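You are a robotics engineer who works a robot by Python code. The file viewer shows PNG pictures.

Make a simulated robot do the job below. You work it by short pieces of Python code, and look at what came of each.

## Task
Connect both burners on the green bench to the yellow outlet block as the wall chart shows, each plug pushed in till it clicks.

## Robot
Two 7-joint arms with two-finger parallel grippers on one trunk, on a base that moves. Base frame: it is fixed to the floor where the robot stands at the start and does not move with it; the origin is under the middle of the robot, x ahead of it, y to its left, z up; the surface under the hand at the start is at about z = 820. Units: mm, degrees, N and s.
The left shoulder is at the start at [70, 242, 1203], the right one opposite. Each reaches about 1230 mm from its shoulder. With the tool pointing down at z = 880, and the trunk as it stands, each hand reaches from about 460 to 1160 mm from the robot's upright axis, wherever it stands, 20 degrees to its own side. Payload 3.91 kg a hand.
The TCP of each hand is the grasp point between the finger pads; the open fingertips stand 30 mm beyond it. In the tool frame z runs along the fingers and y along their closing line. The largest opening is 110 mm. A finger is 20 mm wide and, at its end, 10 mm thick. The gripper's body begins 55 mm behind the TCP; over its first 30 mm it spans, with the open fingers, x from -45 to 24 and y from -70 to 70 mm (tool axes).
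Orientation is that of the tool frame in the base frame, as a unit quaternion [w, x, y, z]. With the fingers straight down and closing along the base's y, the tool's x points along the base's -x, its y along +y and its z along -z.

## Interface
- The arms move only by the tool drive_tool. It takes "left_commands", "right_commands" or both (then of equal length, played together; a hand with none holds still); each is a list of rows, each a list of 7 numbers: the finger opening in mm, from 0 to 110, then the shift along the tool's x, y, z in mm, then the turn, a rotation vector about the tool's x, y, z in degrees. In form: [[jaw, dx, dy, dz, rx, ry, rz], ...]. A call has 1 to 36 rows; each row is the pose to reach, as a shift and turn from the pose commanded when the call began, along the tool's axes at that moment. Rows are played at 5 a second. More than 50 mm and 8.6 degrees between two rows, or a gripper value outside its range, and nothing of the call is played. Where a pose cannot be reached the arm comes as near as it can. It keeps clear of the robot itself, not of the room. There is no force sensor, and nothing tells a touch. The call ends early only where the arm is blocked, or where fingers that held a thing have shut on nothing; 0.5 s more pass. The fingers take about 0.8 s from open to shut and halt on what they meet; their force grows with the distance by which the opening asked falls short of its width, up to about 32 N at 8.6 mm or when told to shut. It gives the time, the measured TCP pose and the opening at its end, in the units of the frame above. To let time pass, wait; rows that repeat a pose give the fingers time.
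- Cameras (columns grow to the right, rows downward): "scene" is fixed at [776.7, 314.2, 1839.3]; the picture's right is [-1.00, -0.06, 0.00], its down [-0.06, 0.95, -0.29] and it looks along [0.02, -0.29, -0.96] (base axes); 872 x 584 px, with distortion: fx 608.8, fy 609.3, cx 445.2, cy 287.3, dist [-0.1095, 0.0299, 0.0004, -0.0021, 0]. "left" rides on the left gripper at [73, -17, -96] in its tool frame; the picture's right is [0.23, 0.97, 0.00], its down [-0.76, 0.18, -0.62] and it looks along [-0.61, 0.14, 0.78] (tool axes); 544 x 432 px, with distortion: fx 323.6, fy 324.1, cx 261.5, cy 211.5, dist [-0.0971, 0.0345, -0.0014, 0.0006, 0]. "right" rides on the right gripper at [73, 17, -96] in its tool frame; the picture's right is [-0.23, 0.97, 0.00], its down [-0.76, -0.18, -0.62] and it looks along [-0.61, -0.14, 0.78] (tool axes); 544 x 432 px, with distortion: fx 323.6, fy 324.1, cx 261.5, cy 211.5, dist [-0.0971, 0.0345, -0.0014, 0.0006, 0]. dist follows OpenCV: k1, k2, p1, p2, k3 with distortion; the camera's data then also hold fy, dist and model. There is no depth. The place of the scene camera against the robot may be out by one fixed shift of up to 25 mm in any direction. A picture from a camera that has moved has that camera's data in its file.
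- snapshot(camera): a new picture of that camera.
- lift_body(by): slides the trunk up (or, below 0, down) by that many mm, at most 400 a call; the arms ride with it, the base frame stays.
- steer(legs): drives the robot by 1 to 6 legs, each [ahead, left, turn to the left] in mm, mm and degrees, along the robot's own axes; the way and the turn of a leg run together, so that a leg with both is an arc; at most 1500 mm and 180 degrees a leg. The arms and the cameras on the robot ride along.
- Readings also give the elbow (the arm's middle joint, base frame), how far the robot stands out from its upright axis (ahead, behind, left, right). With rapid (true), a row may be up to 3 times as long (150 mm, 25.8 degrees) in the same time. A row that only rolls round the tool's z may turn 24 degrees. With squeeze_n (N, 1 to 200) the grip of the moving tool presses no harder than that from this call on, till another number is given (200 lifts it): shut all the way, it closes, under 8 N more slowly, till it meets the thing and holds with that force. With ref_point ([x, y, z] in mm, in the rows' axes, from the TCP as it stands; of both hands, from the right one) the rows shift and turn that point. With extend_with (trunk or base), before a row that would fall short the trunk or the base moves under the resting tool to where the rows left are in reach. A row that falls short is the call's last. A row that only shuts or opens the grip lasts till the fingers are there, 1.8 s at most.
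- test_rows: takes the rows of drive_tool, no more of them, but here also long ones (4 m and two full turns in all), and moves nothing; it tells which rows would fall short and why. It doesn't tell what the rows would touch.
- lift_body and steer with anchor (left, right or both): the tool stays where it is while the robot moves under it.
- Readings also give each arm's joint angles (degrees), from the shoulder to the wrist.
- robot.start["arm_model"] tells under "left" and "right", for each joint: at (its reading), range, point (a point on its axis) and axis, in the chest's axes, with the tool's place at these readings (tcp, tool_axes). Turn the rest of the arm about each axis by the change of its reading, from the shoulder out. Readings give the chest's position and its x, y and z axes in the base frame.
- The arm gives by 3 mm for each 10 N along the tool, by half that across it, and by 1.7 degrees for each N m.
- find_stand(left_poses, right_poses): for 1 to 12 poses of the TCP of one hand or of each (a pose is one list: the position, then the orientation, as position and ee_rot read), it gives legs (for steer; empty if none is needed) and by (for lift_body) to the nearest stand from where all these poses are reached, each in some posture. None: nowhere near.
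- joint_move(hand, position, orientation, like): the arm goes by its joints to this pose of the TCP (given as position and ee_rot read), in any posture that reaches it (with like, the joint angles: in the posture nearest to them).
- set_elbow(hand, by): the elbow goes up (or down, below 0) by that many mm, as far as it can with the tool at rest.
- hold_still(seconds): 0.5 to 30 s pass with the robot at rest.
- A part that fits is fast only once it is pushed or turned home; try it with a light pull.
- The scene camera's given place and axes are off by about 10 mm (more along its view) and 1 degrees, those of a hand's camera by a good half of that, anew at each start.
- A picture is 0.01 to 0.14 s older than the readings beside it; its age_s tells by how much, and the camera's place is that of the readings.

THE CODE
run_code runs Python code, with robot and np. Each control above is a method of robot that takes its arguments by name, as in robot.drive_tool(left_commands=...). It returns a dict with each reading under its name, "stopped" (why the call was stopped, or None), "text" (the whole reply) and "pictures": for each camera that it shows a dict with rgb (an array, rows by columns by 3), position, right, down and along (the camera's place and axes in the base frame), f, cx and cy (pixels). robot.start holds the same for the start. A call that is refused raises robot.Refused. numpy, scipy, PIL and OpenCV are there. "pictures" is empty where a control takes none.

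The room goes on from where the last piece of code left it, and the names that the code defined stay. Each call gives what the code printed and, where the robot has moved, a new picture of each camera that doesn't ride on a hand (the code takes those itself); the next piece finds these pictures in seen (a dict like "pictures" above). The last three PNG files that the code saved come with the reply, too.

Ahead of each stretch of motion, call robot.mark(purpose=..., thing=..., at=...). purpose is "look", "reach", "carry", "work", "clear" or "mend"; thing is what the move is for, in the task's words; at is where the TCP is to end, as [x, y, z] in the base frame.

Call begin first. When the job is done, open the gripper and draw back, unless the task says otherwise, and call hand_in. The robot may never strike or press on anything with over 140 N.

Request:
begin()

```text
The code runs in /workdir/runs/start0.
clock: 0.0
left_position: [596.5, 332.0, 1151.3]
left_ee_rot: [-0.001, 0.0, 1.0, 0.0]
left_finger_gap: 110.0
left_joint angles: [69.8, 62.2, -47.4, 125.7, 96.5, -115.1, 61.4]
left_elbow: [338.4, 709.7, 1132.0]
right_position: [721.6, -160.6, 1138.6]
right_ee_rot: [-0.001, 0.0, 1.0, -0.001]
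right_finger_gap: 109.9
right_joint angles: [86.7, 43.2, -71.0, 109.9, -86.9, 106.4, -113.2]
right_elbow: [487.2, -589.5, 1192.8]
trunk travel left (down, up): [-648.0, 292.0]
robot x, y, heading: [0.6, -0.1, -0.1]
stands out: [781.0, 270.0, 805.0, 676.0]
chest position: [10.3, 1.5, 1202.4]
chest axes: [[1.0, 0.0, -0.009], [0.0, 1.0, -0.0012], [0.009, 0.0012, 1.0]]
at 0 s; pictures: scene
```

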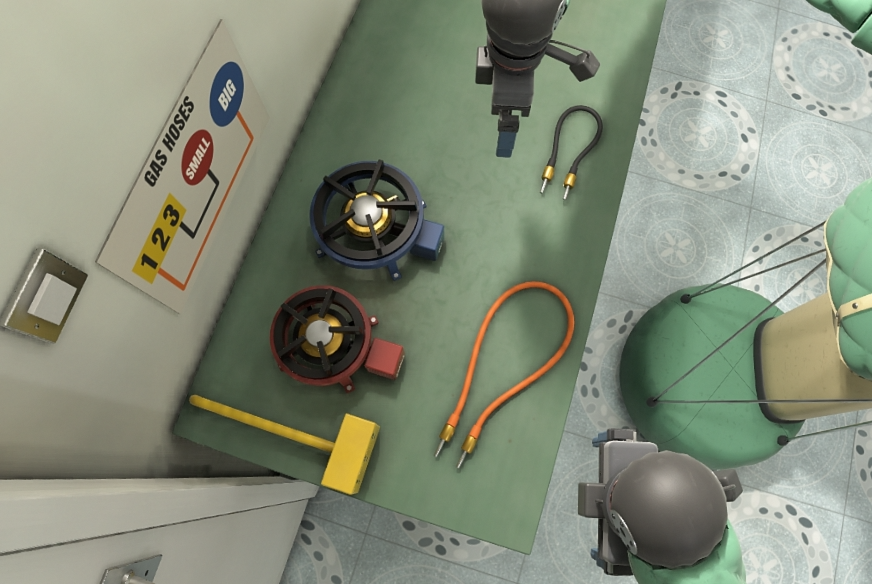

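```python
import cv2, json
from PIL import Image
print({k:v for k,v in robot.start.items() if k not in('pictures','text')})
P={}
for c in ['scene','left','right']:
    r=robot.snapshot(camera=c)
    P[c]=r['pictures'][c]
    print(c,{k:v for k,v in P[c].items() if k!='rgb'})
def save(im,name,s=1,box=None):
    if box: im=im[box[1]:box[3],box[0]:box[2]]
    if s!=1: im=cv2.resize(im,None,fx=s,fy=s,interpolation=cv2.INTER_CUBIC)
    Image.fromarray(im).save(name)
save(P['scene']['rgb'],'s.png',2)
save(P['left']['rgb'],'l.png',2)
save(P['right']['rgb'],'r.png',2)
```

```text
{'stopped': None, 'clock': 0.0, 'left_position': [596.5, 332.0, 1151.3], 'left_ee_rot': [-0.001, 0.0, 1.0, 0.0], 'left_finger_gap': 110.0, 'left_joint angles': [69.8, 62.2, -47.4, 125.7, 96.5, -115.1, 61.4], 'left_elbow': [338.4, 709.7, 1132.0], 'right_position': [721.6, -160.6, 1138.6], 'right_ee_rot': [-0.001, 0.0, 1.0, -0.001], 'right_finger_gap': 109.9, 'right_joint angles': [86.7, 43.2, -71.0, 109.9, -86.9, 106.4, -113.2], 'right_elbow': [487.2, -589.5, 1192.8], 'trunk travel left (down, up)': [-648.0, 292.0], 'robot x, y, heading': [0.6, -0.1, -0.1], 'stands out': [781.0, 270.0, 805.0, 676.0], 'chest position': [10.3, 1.5, 1202.4], 'chest axes': [[1.0, 0.0, -0.009], [0.0, 1.0, -0.0012], [0.009, 0.0012, 1.0]], 'arm_model': {'left': {'at': [69.82, 62.17, -47.4, 125.71, 96.47, -115.13, 61.4], 'range': [[-66.0, 170.0], [-23.0, 147.0], [-147.0, 147.0], [2.0, 144.0], [-164.0, 164.0], [-115.0, 115.0], [-172.0, 172.0]], 'point': [[59.2, 154.5, 1.5], [59.2, 241.1, 1.6], [130.5, 384.6, -23.8], [328.1, 706.7, -67.3], [427.7, 598.8, 5.8], [572.3, 328.7, 151.9], [573.2, 328.8, 96.9]], 'axis': [[0.0, -1.0, -0.0012], [0.3366, -0.0011, 0.9417], [-0.4396, -0.8845, 0.1561], [0.316, -0.3149, -0.895], [-0.4261, 0.7957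, -0.4305], [-0.8779, -0.4786, -0.0156], [-0.0168, -0.0019, 0.9999]], 'slides': [False, False, False, False, False, False, False], 'tcp': [575.5, 329.0, -38.1], 'tool_axes': [[-0.9999, 0.0001, -0.0168], [0.0001, 1.0, 0.0019], [0.0168, 0.0019, -0.9999]]}, 'right': {'at': [86.72, 43.2, -70.99, 109.93, -86.92, 106.39, -113.24], 'range': [[-66.0, 170.0], [-23.0, 147.0], [-147.0, 147.0], [2.0, 144.0], [-164.0, 164.0], [-115.0, 115.0], [-172.0, 172.0]], 'point': [[59.2, -157.3, 1.1], [59.2, -243.9, 1.0], [177.3, -355.0, -4.8], [477.5, -588.5, -7.5], [571.1, -463.0, 41.2], [698.2, -163.9, 139.5], [699.1, -163.9, 84.5]], 'axis': [[0.0, -1.0, -0.0012], [-0.0482, 0.0012, -0.9988], [0.7281, -0.6845, -0.0359], [-0.1771, -0.2385, 0.9549], [0.3743, 0.881, 0.2895], [-0.9184, 0.3953, -0.0153], [0.017, 0.0009, -0.9999]], 'slides': [False, False, False, False, False, False, False], 'tcp': [701.4, -163.7, -50.5], 'tool_axes': [[-0.9999, 0.0008, -0.017], [0.0008, 1.0, 0.0009], [0.017, 0.0009, -0.9999]]}}}
scene {'position': array([ 776.7,  314.2, 1839.3]), 'right': array([-0.9982, -0.0598,  0.    ]), 'down': array([-0.0571,  0.9539, -0.2945]), 'along': array([ 0.0176, -0.294 , -0.9557]), 'f': 608.8, 'cx': 445.2, 'cy': 287.3, 'fy': 609.3, 'dist': array([-0.1095,  0.0299,  0.0004, -0.0021,  0.    ]), 'model': 'radial', 'age_s': 0.063}
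left {'position': array([ 524.8,  315.2, 1247.5]), 'right': array([-2.268e-01,  9.740e-01, -1.000e-04]), 'down': array([0.7624, 0.1776, 0.6223]), 'along': array([ 0.6061,  0.1411, -0.7827]), 'f': 323.6, 'cx': 261.5, 'cy': 211.5, 'fy': 324.1, 'dist': array([-0.0971,  0.0345, -0.0014,  0.0006,  0.    ]), 'model': 'radial', 'age_s': 0.084}
right {'position': array([ 650.7, -144.3, 1234. ]), 'right': array([ 0.2284,  0.9736, -0.0014]), 'down': array([ 0.7618, -0.1778,  0.6229]), 'along': array([ 0.6062, -0.1433, -0.7823]), 'f': 323.6, 'cx': 261.5, 'cy': 211.5, 'fy': 324.1, 'dist': array([-0.0971,  0.0345, -0.0014,  0.0006,  0.    ]), 'model': 'radial', 'age_s': 0.088}
at 0 s; pictures: s.png, l.png, r.png
```

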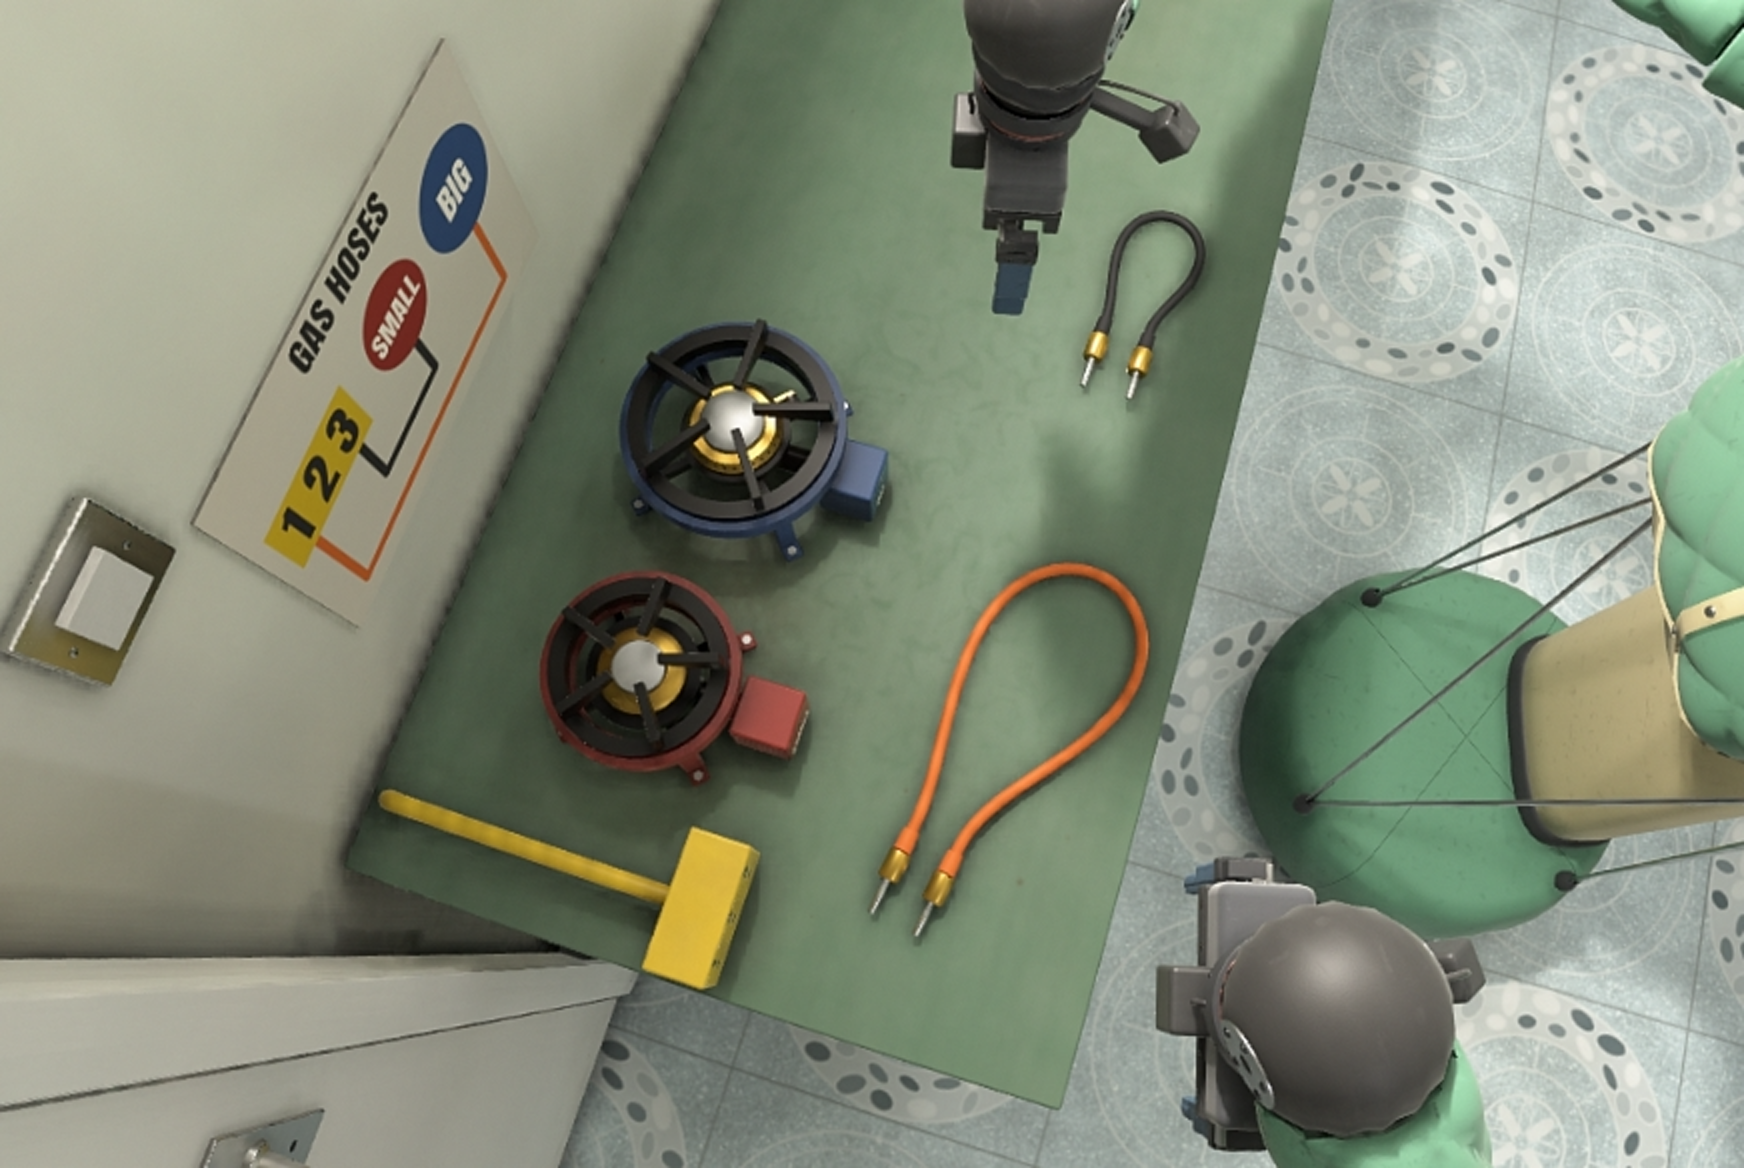

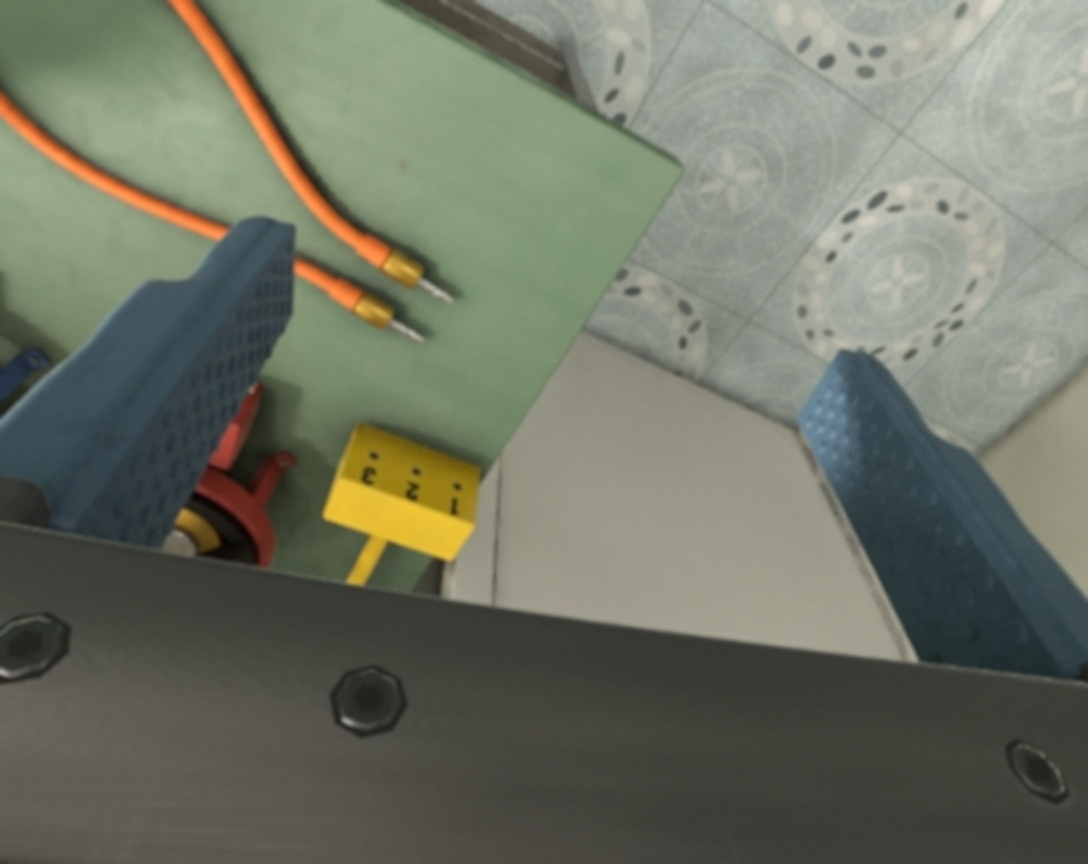

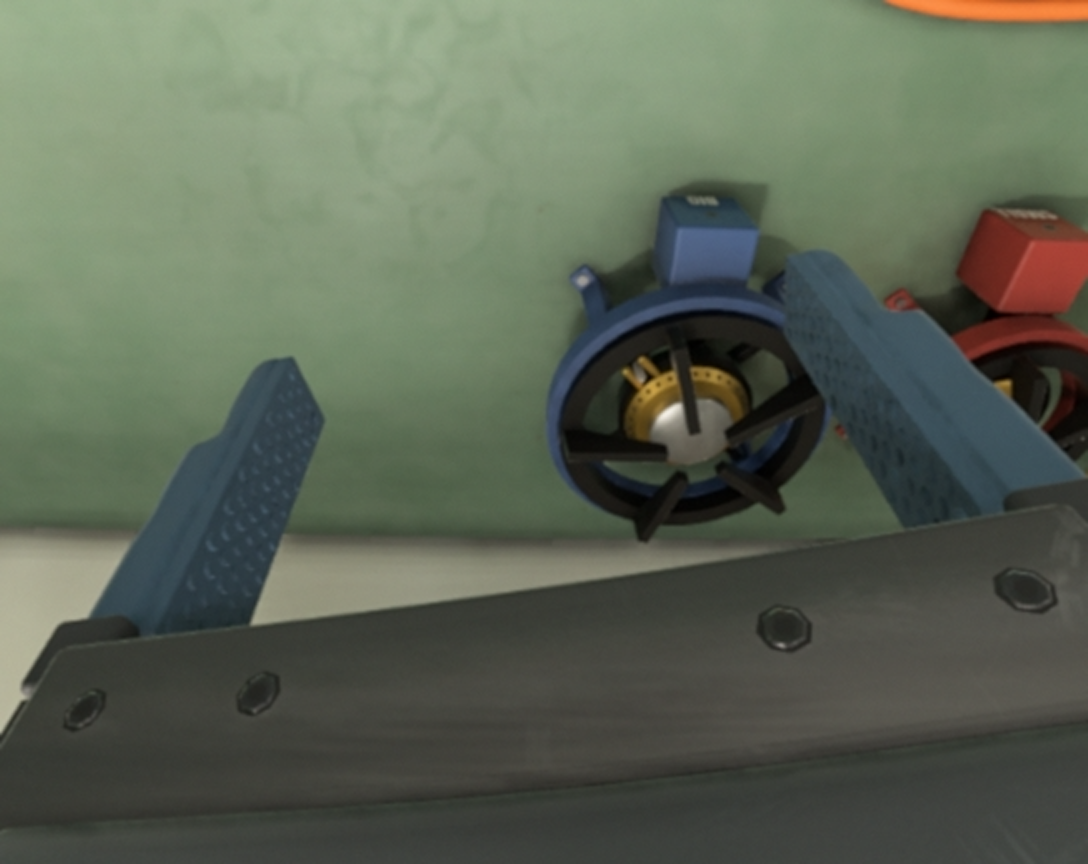

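```python
from scipy.spatial.transform import Rotation as Rot, Slerp
np.set_printoptions(precision=2,suppress=True)
def Kof(p): return np.array([[p['f'],0,p['cx']],[0,p['fy'],p['cy']],[0,0,1.]])
def Rof(p):
    M=np.array([p['right'],p['down'],p['along']],float).T
    u,s,vt=np.linalg.svd(M); return u@vt
def ray(p,uv):
    n=cv2.undistortPointsIter(np.array([[uv]],float),Kof(p),np.array(p['dist'],float),None,None,(3,50,1e-9))[0,0]
    d=Rof(p)@np.array([n[0],n[1],1.]); return np.array(p['position'],float),d/np.linalg.norm(d)
def onz(p,uv,z):
    o,d=ray(p,uv); return o+d*(z-o[2])/d[2]
def proj(p,X):
    X=np.atleast_2d(np.array(X,float)); Xc=(X-p['position'])@Rof(p)
    return cv2.projectPoints(Xc,np.zeros(3),np.zeros(3),Kof(p),np.array(p['dist'],float))[0][:,0,:].squeeze()
def tri(obs):
    A=np.zeros((3,3));b=np.zeros(3);rs=[ray(p,uv) for p,uv in obs]
    for o,d in rs:
        M=np.eye(3)-np.outer(d,d);A+=M;b+=M@o
    X=np.linalg.solve(A,b)
    return X,[float(np.linalg.norm(np.cross(X-o,d))) for o,d in rs]
S=P['scene']
for n,uv in dict(c_front=(1060,1107),c_back=(347,865),front2=(1330,5),back2=(722,3)).items():
    print(n,onz(S,(np.array(uv)+.5)/2-.5,820))
save(S['rgb'],'a.png',6,(300,320,500,510))
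save(S['rgb'],'b.png',6,(400,90,620,280))
save(P['left']['rgb'],'c.png',6,(130,100,290,300))
```

```text
c_front [635.83 430.02 820.  ]
c_back [1233.54  280.54  820.  ]
front2 [ 362.5  -666.05  820.  ]
back2 [1010.54 -619.23  820.  ]
at 0 s; pictures: a.png, b.png, c.png
```

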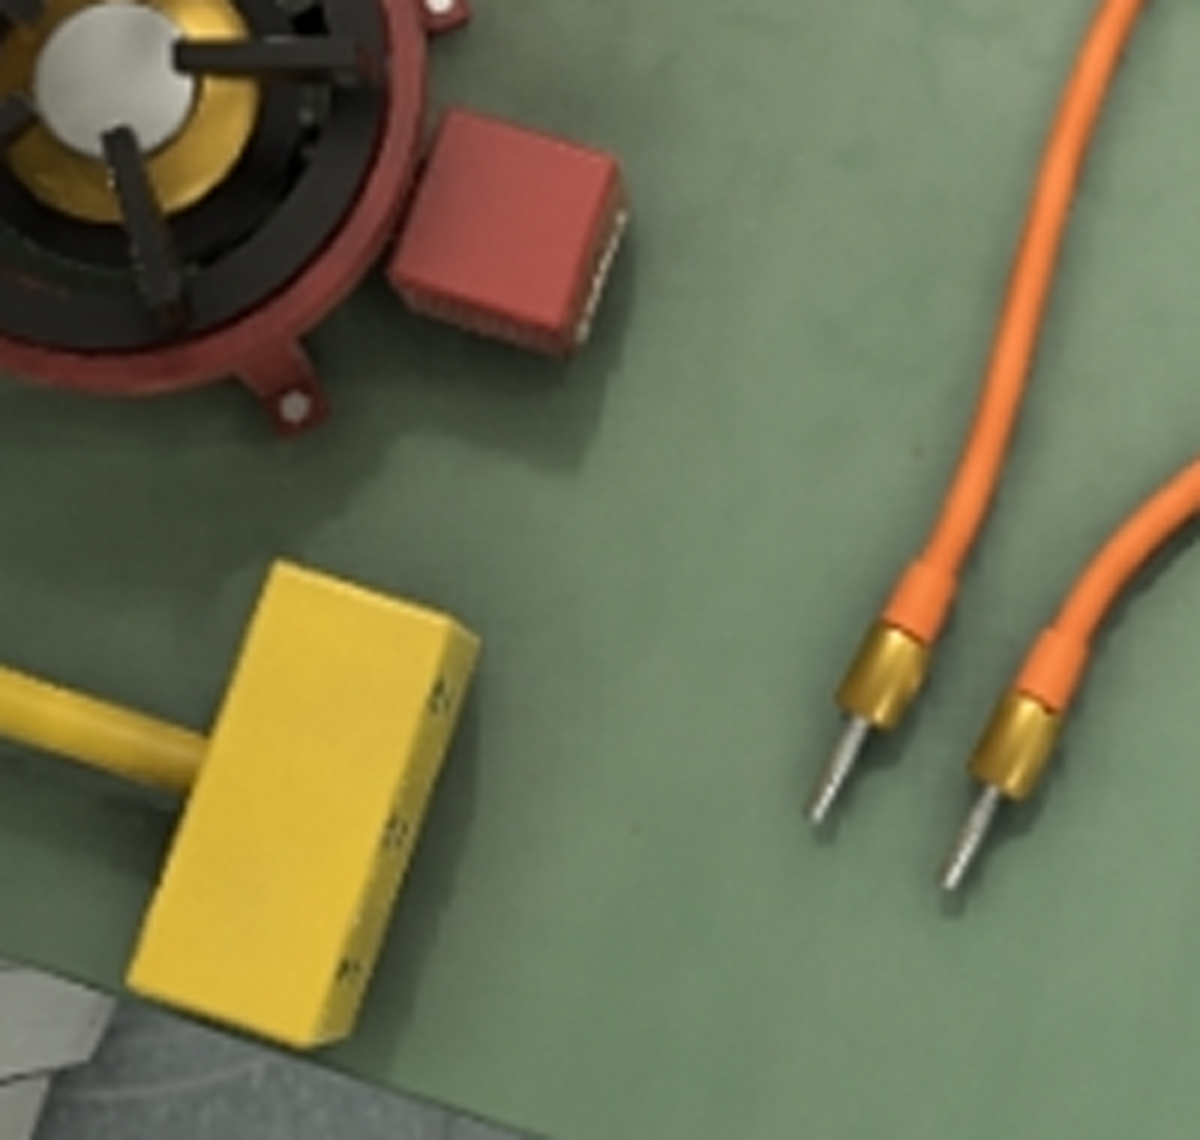

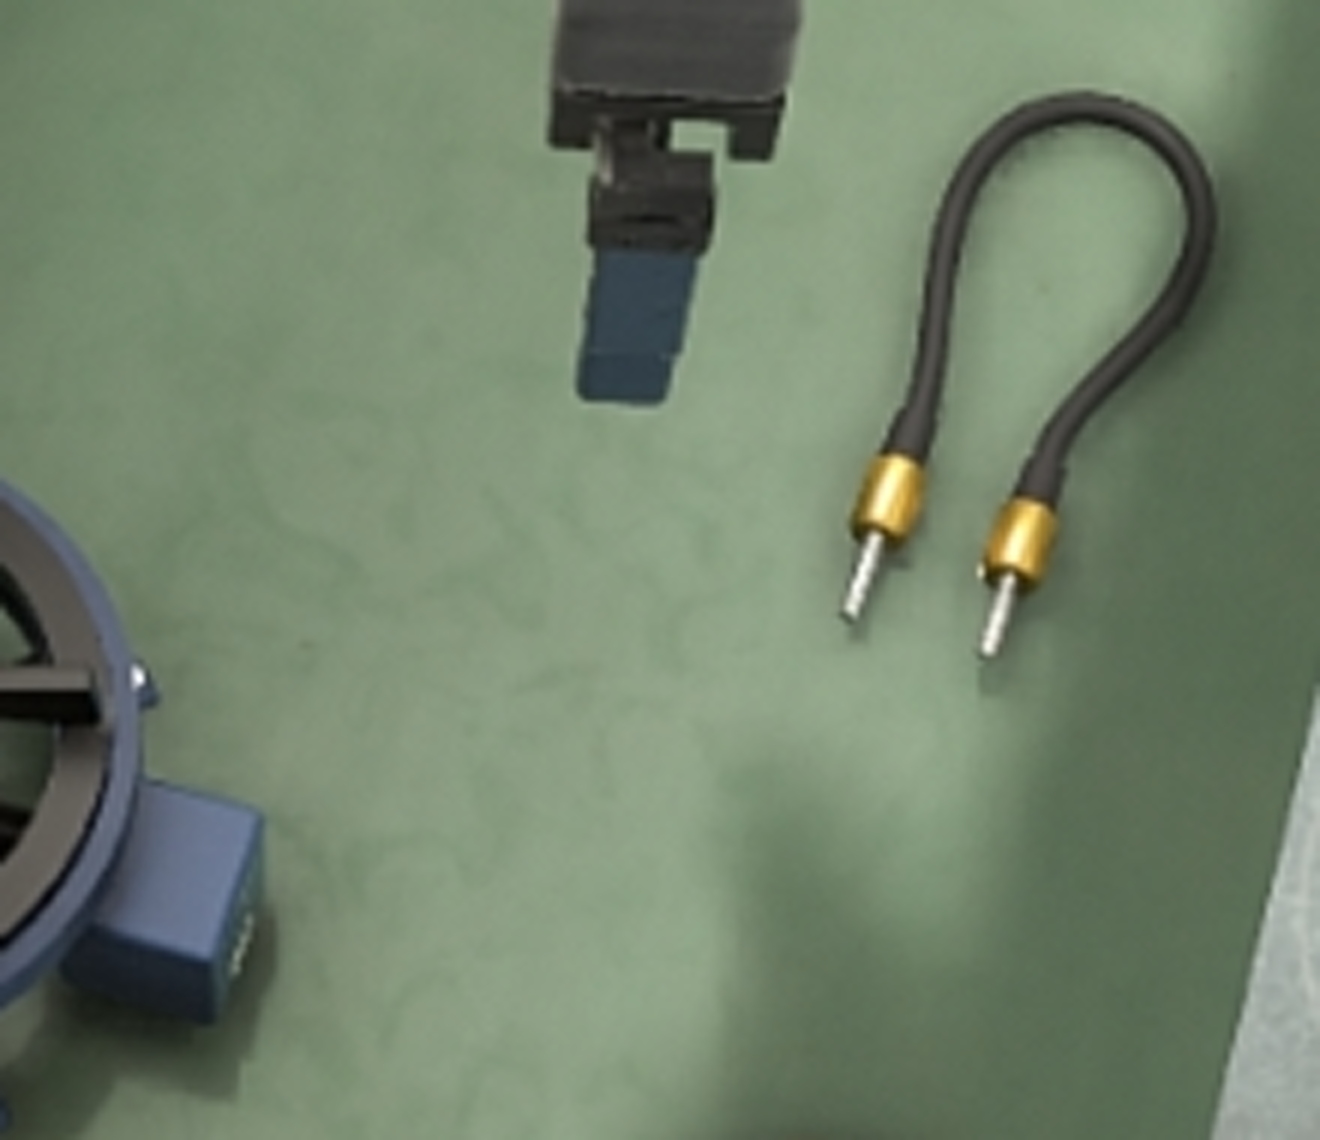

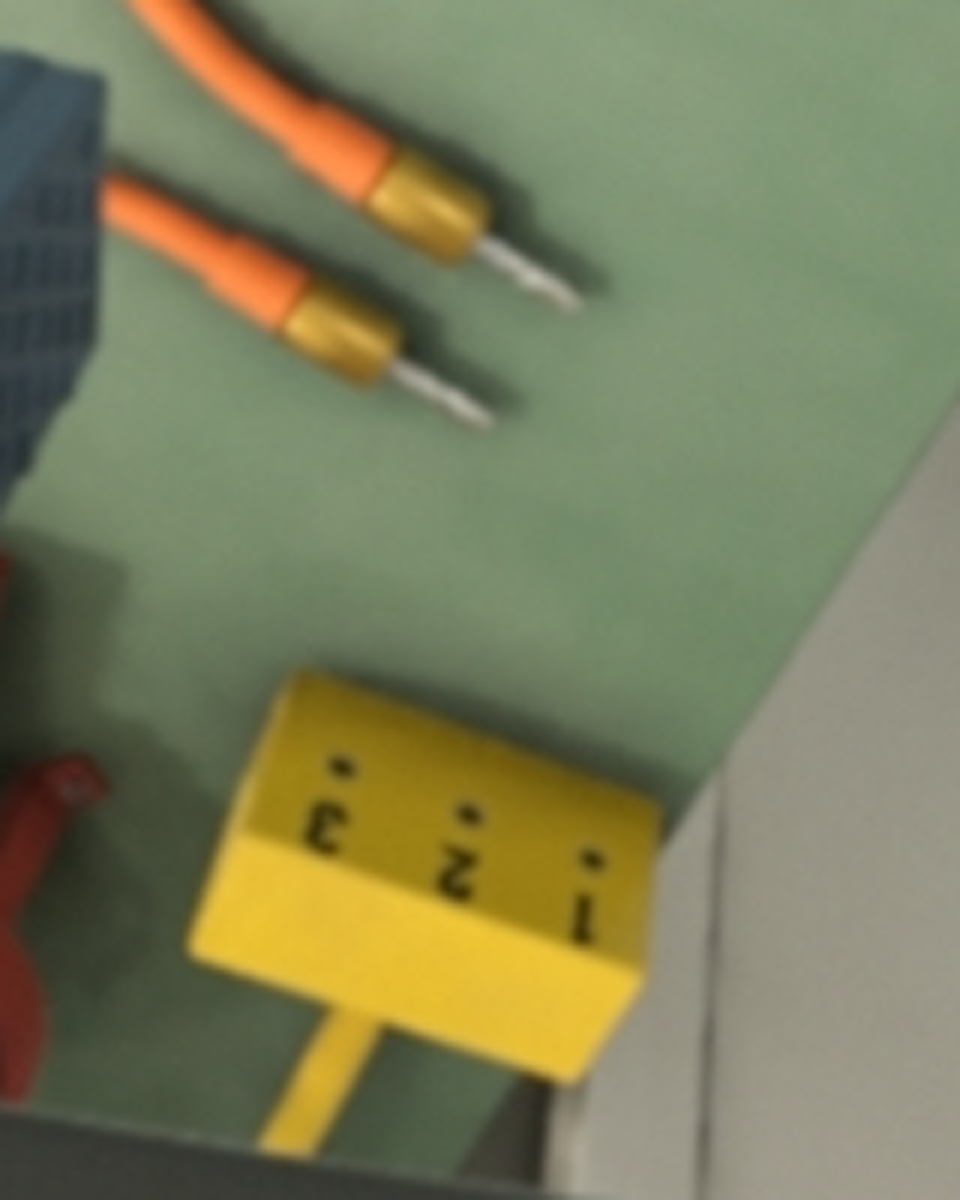

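```python
def cr(uv,s,o=(0,0)): return (np.array(uv,float)+.5)/s-.5+np.array(o)
L0=P['left'];R0=P['right']
a=lambda *uv: cr(uv,6,(300,320)); b=lambda *uv: cr(uv,6,(400,90)); c=lambda *uv: cr(uv,6,(130,100))
pairs={'tipO1':(a(815,822),c(493,423)),'tipO2':(a(948,890),c(580,305)),
'slvO1':(a(882,675),c(343,335)),'slvO2':(a(1017,745),c(430,208)),
'Ytop_f3':(a(446,615),c(240,828)),'Ytop_f1':(a(305,1048),c(645,975)),'Ytop_b3':(a(278,560),c(187,952)),'Ytop_b1':(a(127,982),c(573,1085)),
'Ybot_f3':(a(482,640),c(298,668)),'Ybot_f1':(a(350,1035),c(663,803)),'corner':(cr((1060,1107),2),cr((683,165),2)),'redfoot':(a(294,406),c(72,785))}
for k,(u,v) in pairs.items():
    print(k,*tri([(S,u),(L0,v)]),onz(S,u,830),onz(L0,v,830))
for k,u in dict(tipB1=b(850,618),slvB1=b(888,497),tipB2=b(988,657),slvB2=b(1020,542),loop=b(1090,105)).items(): print(k,onz(S,u,830))
save(R0['rgb'],'c.png',6,(310,70,544,190))
save(S['rgb'],'a.png',5,(80,10,290,330))
```

```text
tipO1 [794.1  294.08 819.99] [5.257418130543497, 5.257418130543428] [793.82 289.07 830.  ] [787.81 299.71 830.  ]
tipO2 [756.86 310.14 818.37] [5.50234538982357, 5.502345389823598] [757.19 304.74 830.  ] [750.45 315.63 830.  ]
slvO1 [778.83 253.53 816.48] [5.252917268737772, 5.252917268737753] [778.22 249.17 830.  ] [771.24 260.55 830.  ]
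slvO2 [740.64 270.44 814.71] [5.5375042342923875, 5.537504234292442] [740.74 265.65 830.  ] [733.31 277.36 830.  ]
Ytop_f3 [892.04 248.65 880.54] [4.553054030283537, 4.553054030283495] [897.64 240.42 830.  ] [942.87 244.68 830.  ]
Ytop_f1 [916.02 359.56 886.93] [5.70880231143813, 5.708802311438188] [924.94 356.25 830.  ] [977.29 373.16 830.  ]
Ytop_b3 [935.94 237.82 886.86] [4.403044951603743, 4.403044951603751] [944.94 228.61 830.  ] [1000.99  230.74  830.  ]
Ytop_b1 [961.79 346.95 890.76] [6.022015651255879, 6.0220156512559715] [974.11 342.66 830.  ] [1035.8  359.4  830. ]
Ybot_f3 [889.2  250.55 816.3 ] [4.991789538111284, 4.991789538111284] [887.25 246.49 830.  ] [877.86 257.44 830.  ]
Ybot_f1 [914.   359.42 819.69] [6.961834656152927, 6.961834656152894] [913.32 352.1  830.  ] [904.04 365.13 830.  ]
corner [630.   439.46 809.  ] [9.137743235071019, 9.137743235071014] [637.21 428.88 830.  ] [621.37 441.58 830.  ]
redfoot [947.2  188.53 819.51] [3.571092840148864, 3.5710928401488657] [944.82 186.33 830.  ] [937.19 195.13 830.  ]
tipB1 [ 630.2  -188.14  830.  ]
slvB1 [ 618.66 -230.39  830.  ]
tipB2 [ 587.77 -177.84  830.  ]
slvB2 [ 577.6  -217.67  830.  ]
loop [ 552.91 -377.71  830.  ]
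at 0 s; pictures: c.png, a.png
```

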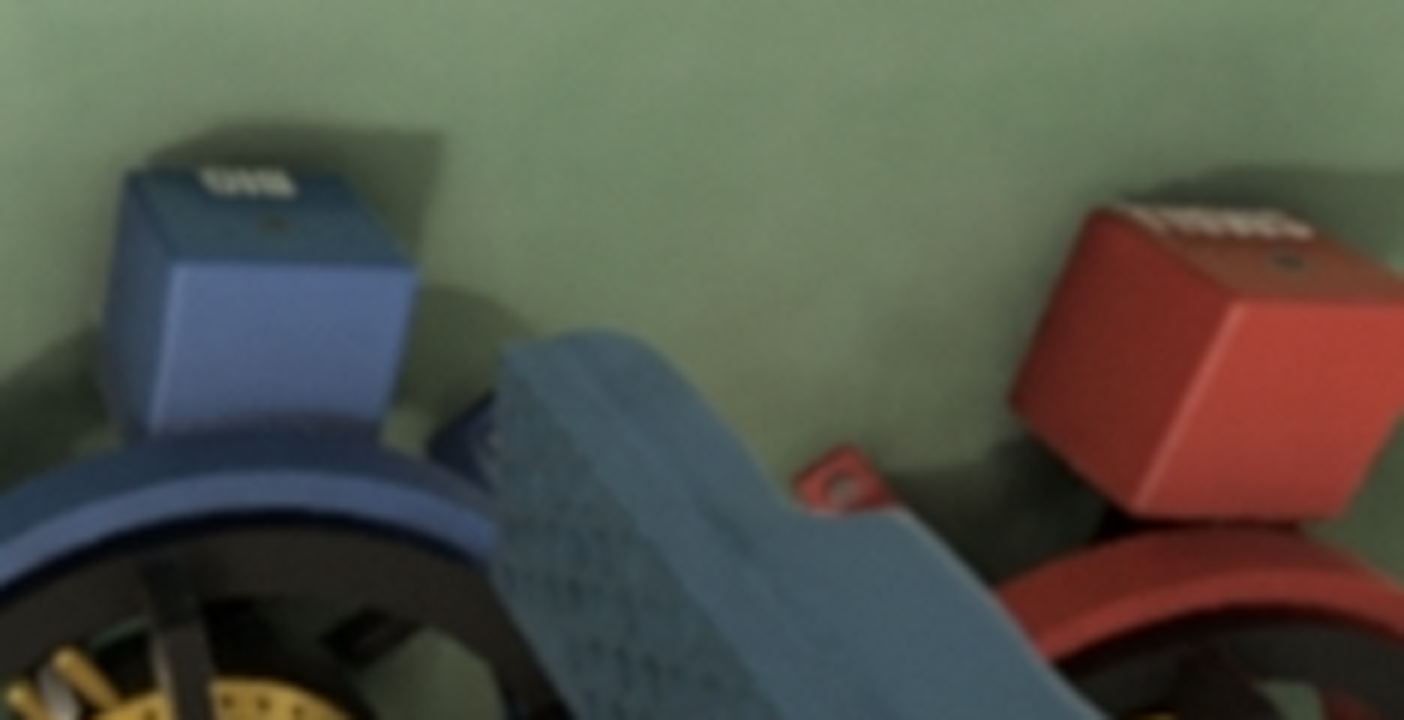

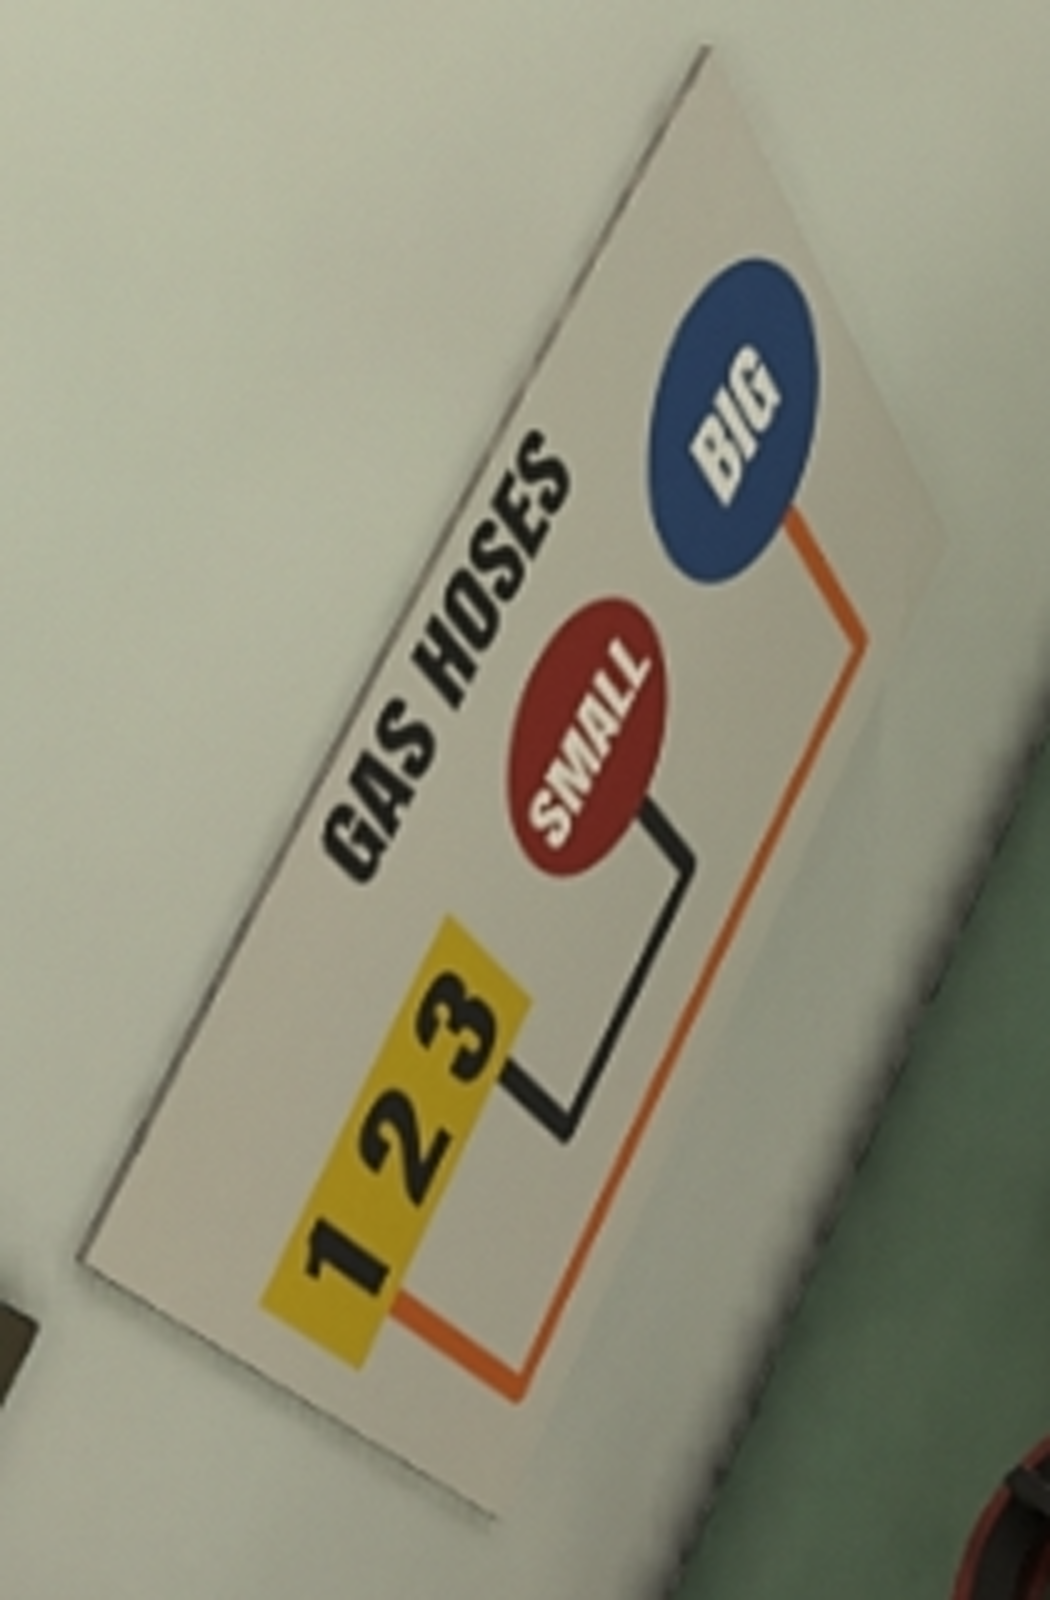

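```python
def q2R(q): return Rot.from_quat([q[1],q[2],q[3],q[0]]).as_matrix()
def R2q(R):
    q=Rot.from_matrix(R).as_quat(); return [q[3],q[0],q[1],q[2]]
def dirv(yaw): return np.array([np.cos(np.radians(yaw)),np.sin(np.radians(yaw)),0.])
Z=np.array([0,0,1.])
def toolR(yaw,tilt):
    d=dirv(yaw);t=np.radians(tilt)
    z=-np.cos(t)*Z+np.sin(t)*d; x=-np.cos(t)*d-np.sin(t)*Z
    return np.array([x,np.cross(z,x),z]).T
def yawtilt(R):
    y=R[:,1]; d=np.cross(y,Z); d/=np.linalg.norm(d)
    return np.degrees([np.arctan2(d[1],d[0]),np.arctan2(R[:,2]@d,-R[2,2]),np.arcsin(y[2])])
r=robot.snapshot(camera='left'); print(r.keys()); print(r['text'])
last=dict(robot.start)
def pose(h): return np.array(last[h+'_position'],float),q2R(last[h+'_ee_rot'])
CMD={h:pose(h) for h in('left','right')}
JAW={'left':110.,'right':110.}
from scipy.interpolate import PchipInterpolator, CubicSpline
def path(h,wps,step=35,astep=6.5,n=None,ease=True,base=None):
    # wps: list of (pos,R,jaw); smooth path from the commanded pose
    p0,R0_=base or CMD[h]
    ps=np.array([p0]+[w[0] for w in wps],float);Rs=Rot.from_matrix([R0_]+[w[1] for w in wps]);js=[JAW[h]]+[w[2] for w in wps]
    seg=[max(np.linalg.norm(ps[i+1]-ps[i])/step,np.degrees((Rs[i].inv()*Rs[i+1]).magnitude())/astep,1e-3) for i in range(len(wps))]
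    T=np.r_[0,np.cumsum(seg)]
    N=n or max(1,int(np.ceil(T[-1]*(1.25 if ease else 1))))
    s=np.arange(1,N+1)/N
    if ease: s=s-0.25*np.sin(2*np.pi*s)/(2*np.pi)*1.0
    t=np.clip(s*T[-1],0,T[-1])
    pp=PchipInterpolator(T,ps)(t);RR=Slerp(T,Rs)(t).as_matrix();jj=np.interp(t,T,js)
    return list(zip(pp,RR,jj))
def rows(h,pl,base=None):
    p0,R0_=base or CMD[h]
    return [[float(j)]+list(map(float,R0_.T@(p-p0)))+list(map(float,np.degrees(Rot.from_matrix(R0_.T@R).as_rotvec()))) for p,R,j in pl]
def show(h):
    p,R=pose(h); print(h,'pos',p,'yaw/tilt/roll',yawtilt(R),'gap',last[h+'_finger_gap'],'meas-cmd',p-CMD[h][0],'joints',last[h+'_joint angles'],'t',last['clock'])
def play(pls,**kw):
    global last
    r=robot.drive_tool(**{h+'_commands':rows(h,pl) for h,pl in pls.items()},**kw)
    last=r
    for h,pl in pls.items():
        CMD[h]=(pl[-1][0].copy(),pl[-1][1].copy()); JAW[h]=pl[-1][2]
        if r['stopped']: CMD[h]=pose(h)
        show(h)
    if r['stopped']: print('STOPPED',r['text'])
    return r
def test(h,pl):
    r=robot.test_rows(**{h+'_commands':rows(h,pl)}); print(r['text'])
U=dirv(-14);V=dirv(76)
Rg=toolR(66.5,15)
test('left',[(np.array([725,250,950.]),Rg,34),(np.array([735,268,850.]),Rg,34),(np.array([800,330,900.]),toolR(20,15),34),(np.array([893,345,877.]),toolR(-14,15),34)])
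test('right',[(np.array([765,230,950.]),Rg,34),(np.array([775,250,850.]),Rg,34),(np.array([750,50,900.]),toolR(20,15),34),(np.array([795,-60,877.]),toolR(-14,15),34),(np.array([610,-240,900.]),toolR(75,15),34),(np.array([615,-236,850.]),toolR(75,15),34)])
```

```text
dict_keys(['stopped', 'text', 'taken', 'pictures'])
taken
every row is in reach
right hand would fall short: row 5, 6 (row 5: joint 7 at its end (1 is at the shoulder); short by 44.0 mm and 15.0 degrees; another posture of the arm reaches the last pose; with extend_with the robot looks for a place from which the rows are in reach)
at 0 s; pictures: scene
```

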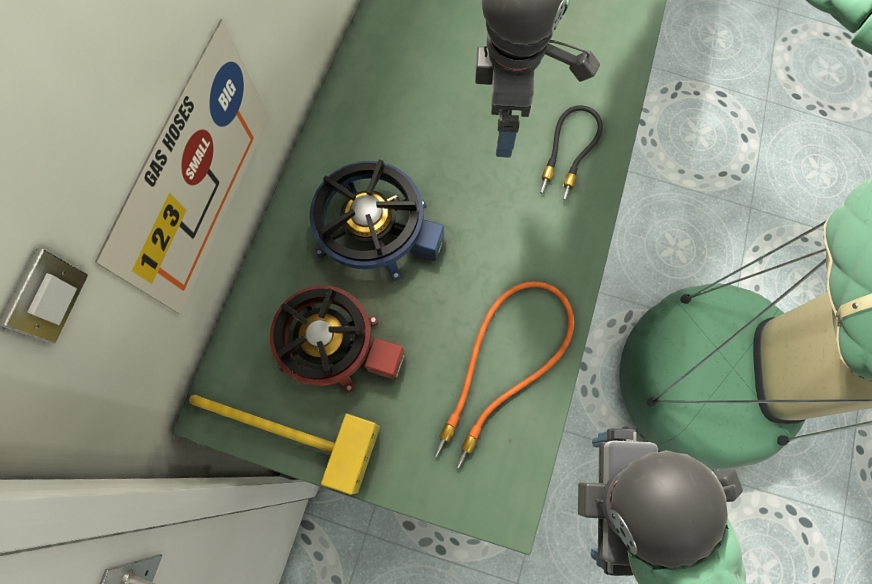

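```python
VW={}
def snap(cam,name=None,n=4):
    ims=[]
    for i in range(n):
        p=robot.snapshot(camera=cam)['pictures'][cam]; ims.append(p['rgb'].astype(np.float32))
    p=dict(p); p['f32']=np.mean(ims,0); p['rgb']=np.clip(p['f32']+.5,0,255).astype(np.uint8); p['cam']=cam
    if cam!='scene': p['tool']=pose(cam); p['gap']=last[cam+'_finger_gap']; p['cmd']=CMD[cam]
    if name: VW[name]=p
    return p
snap('scene','S0');snap('left','L0');snap('right','R0')
robot.mark(purpose='reach',thing='near plug of the orange hose',at=[731,262,850])
play({'left':path('left',[(np.array([690,265,985.]),toolR(40,12),70)])})
p=snap('left','L1'); save(p['rgb'],'l.png',2)
```

```text
left pos [688.1 262.2 987.2] yaw/tilt/roll [39.86 11.99  0.05] gap 70.0 meas-cmd [-1.9 -2.8  2.2] joints [70.4, 54.5, -69.0, 121.1, 70.3, -102.3, 101.4] t 2.9
at 3 s; pictures: scene, l.png
```

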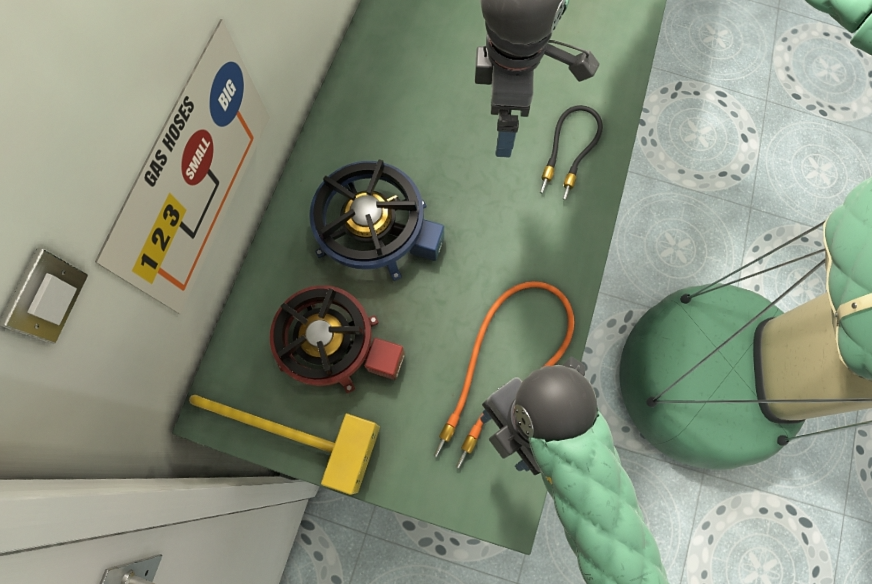

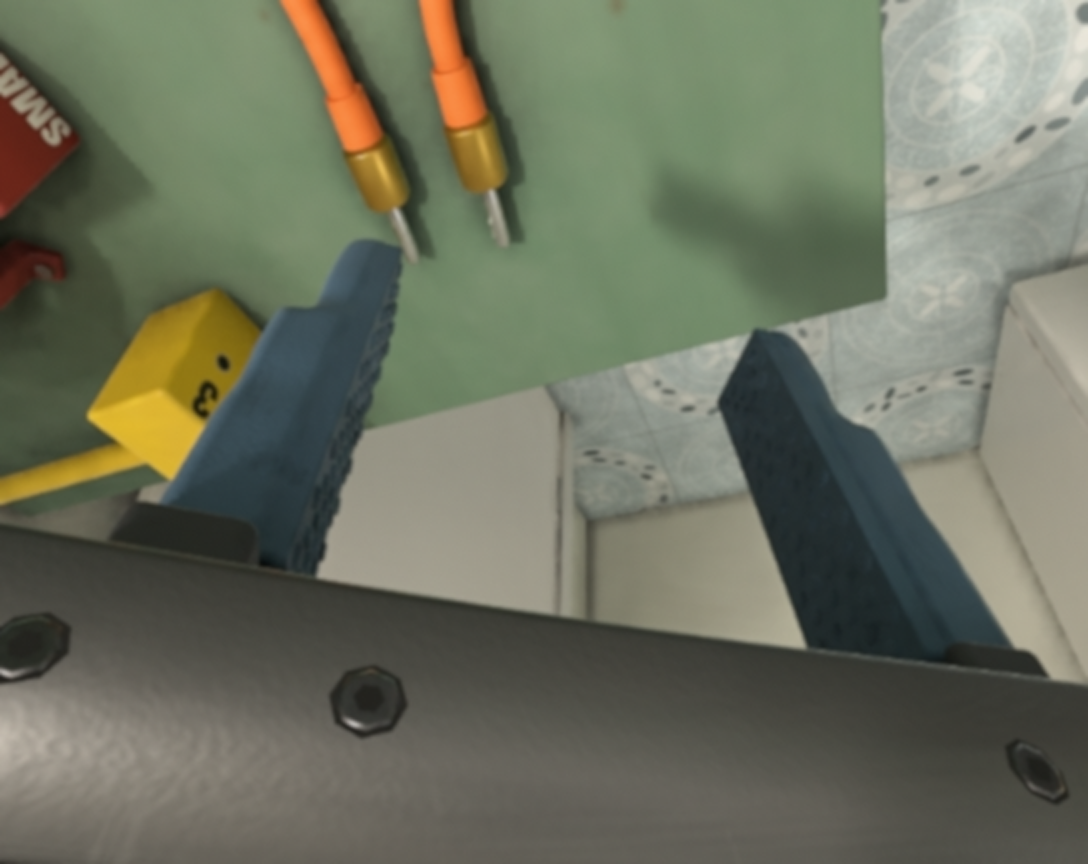

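```python
CMD['left']=pose('left')
L0=VW['L0'];L1=VW['L1']
h=lambda *uv: cr(uv,2)
for k,v in dict(tipO1=h(413,259),tipO2=h(503,245),slvO1=h(378,176),slvO2=h(477,154),Ytop_f3=h(158,384),Ytop_b3=h(88,415),Ybot_f3=h(216,289),corner=h(886,297),redfoot=h(43,271)).items():
    print(k,*tri([(L0,pairs[k][1]),(L1,v)]))
print('hole3',*tri([(L0,c(342,769)),(L1,h(223,362))]))
def draw(p,pts,s=2,box=None,name='d.png',lines=(),rot=False,gain=1):
    im=np.clip(p['rgb']*float(gain),0,255).astype(np.uint8); o=np.zeros(2)
    if box: im=im[box[1]:box[3],box[0]:box[2]]; o=np.array(box[:2])
    im=cv2.resize(im,None,fx=s,fy=s,interpolation=cv2.INTER_CUBIC).copy()
    f=lambda uv: tuple(int(round(x*16)) for x in ((np.array(uv)-o+.5)*s-.5))
    for uv in pts: cv2.circle(im,f(uv),40,(255,0,255),-1,cv2.LINE_AA,4)
    for ln in lines:
        for i in range(len(ln)-1): cv2.line(im,f(ln[i]),f(ln[i+1]),(0,255,255),1,cv2.LINE_AA,4)
    if rot: im=im[::-1,::-1]
    Image.fromarray(np.ascontiguousarray(im)).save(name)
def fing(p):
    t,R=p['tool'];g=p['gap']/2
    return [proj(p,[t+R@np.array(x) for x in [(10,s*g,0),(10,s*g,30),(-10,s*g,30),(-10,s*g,0)]]) for s in(-1,1)]+[proj(p,[t+R@np.array(x) for x in [(10,s*g,30),(10,s*(g+10),30),(10,s*(g+10),0)]]) for s in(-1,1)]
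draw(L1,[],2,lines=fing(L1),name='a.png');draw(L0,[],2,lines=fing(L0),name='b.png');draw(VW['R0'],[],2,lines=fing(VW['R0']),name='c.png')
```

```text
tipO1 [794.24 299.26 814.26] [2.953081311144323, 2.9530813111442957]
tipO2 [751.67 315.32 820.78] [3.3258052101143045, 3.3258052101140305]
slvO1 [775.46 258.85 816.25] [3.3623338511254817, 3.362333851125658]
slvO2 [734.1  275.87 819.73] [3.9483026524454172, 3.948302652445283]
Ytop_f3 [899.57 252.02 873.13] [0.08553517779542585, 0.08553517779543696]
Ytop_b3 [945.95 240.65 877.92] [0.3113119605970029, 0.3113119605969863]
Ybot_f3 [900.06 254.03 802.27] [1.0093161986281445, 1.009316198627945]
corner [619.46 442.25 822.03] [3.934421338110143, 3.934421338110204]
redfoot [959.25 188.45 808.42] [0.6313189668388363, 0.6313189668387861]
hole3 [900.85 274.2  840.64] [1.2968058285588382, 1.2968058285584316]
at 3 s; pictures: a.png, b.png, c.png
```

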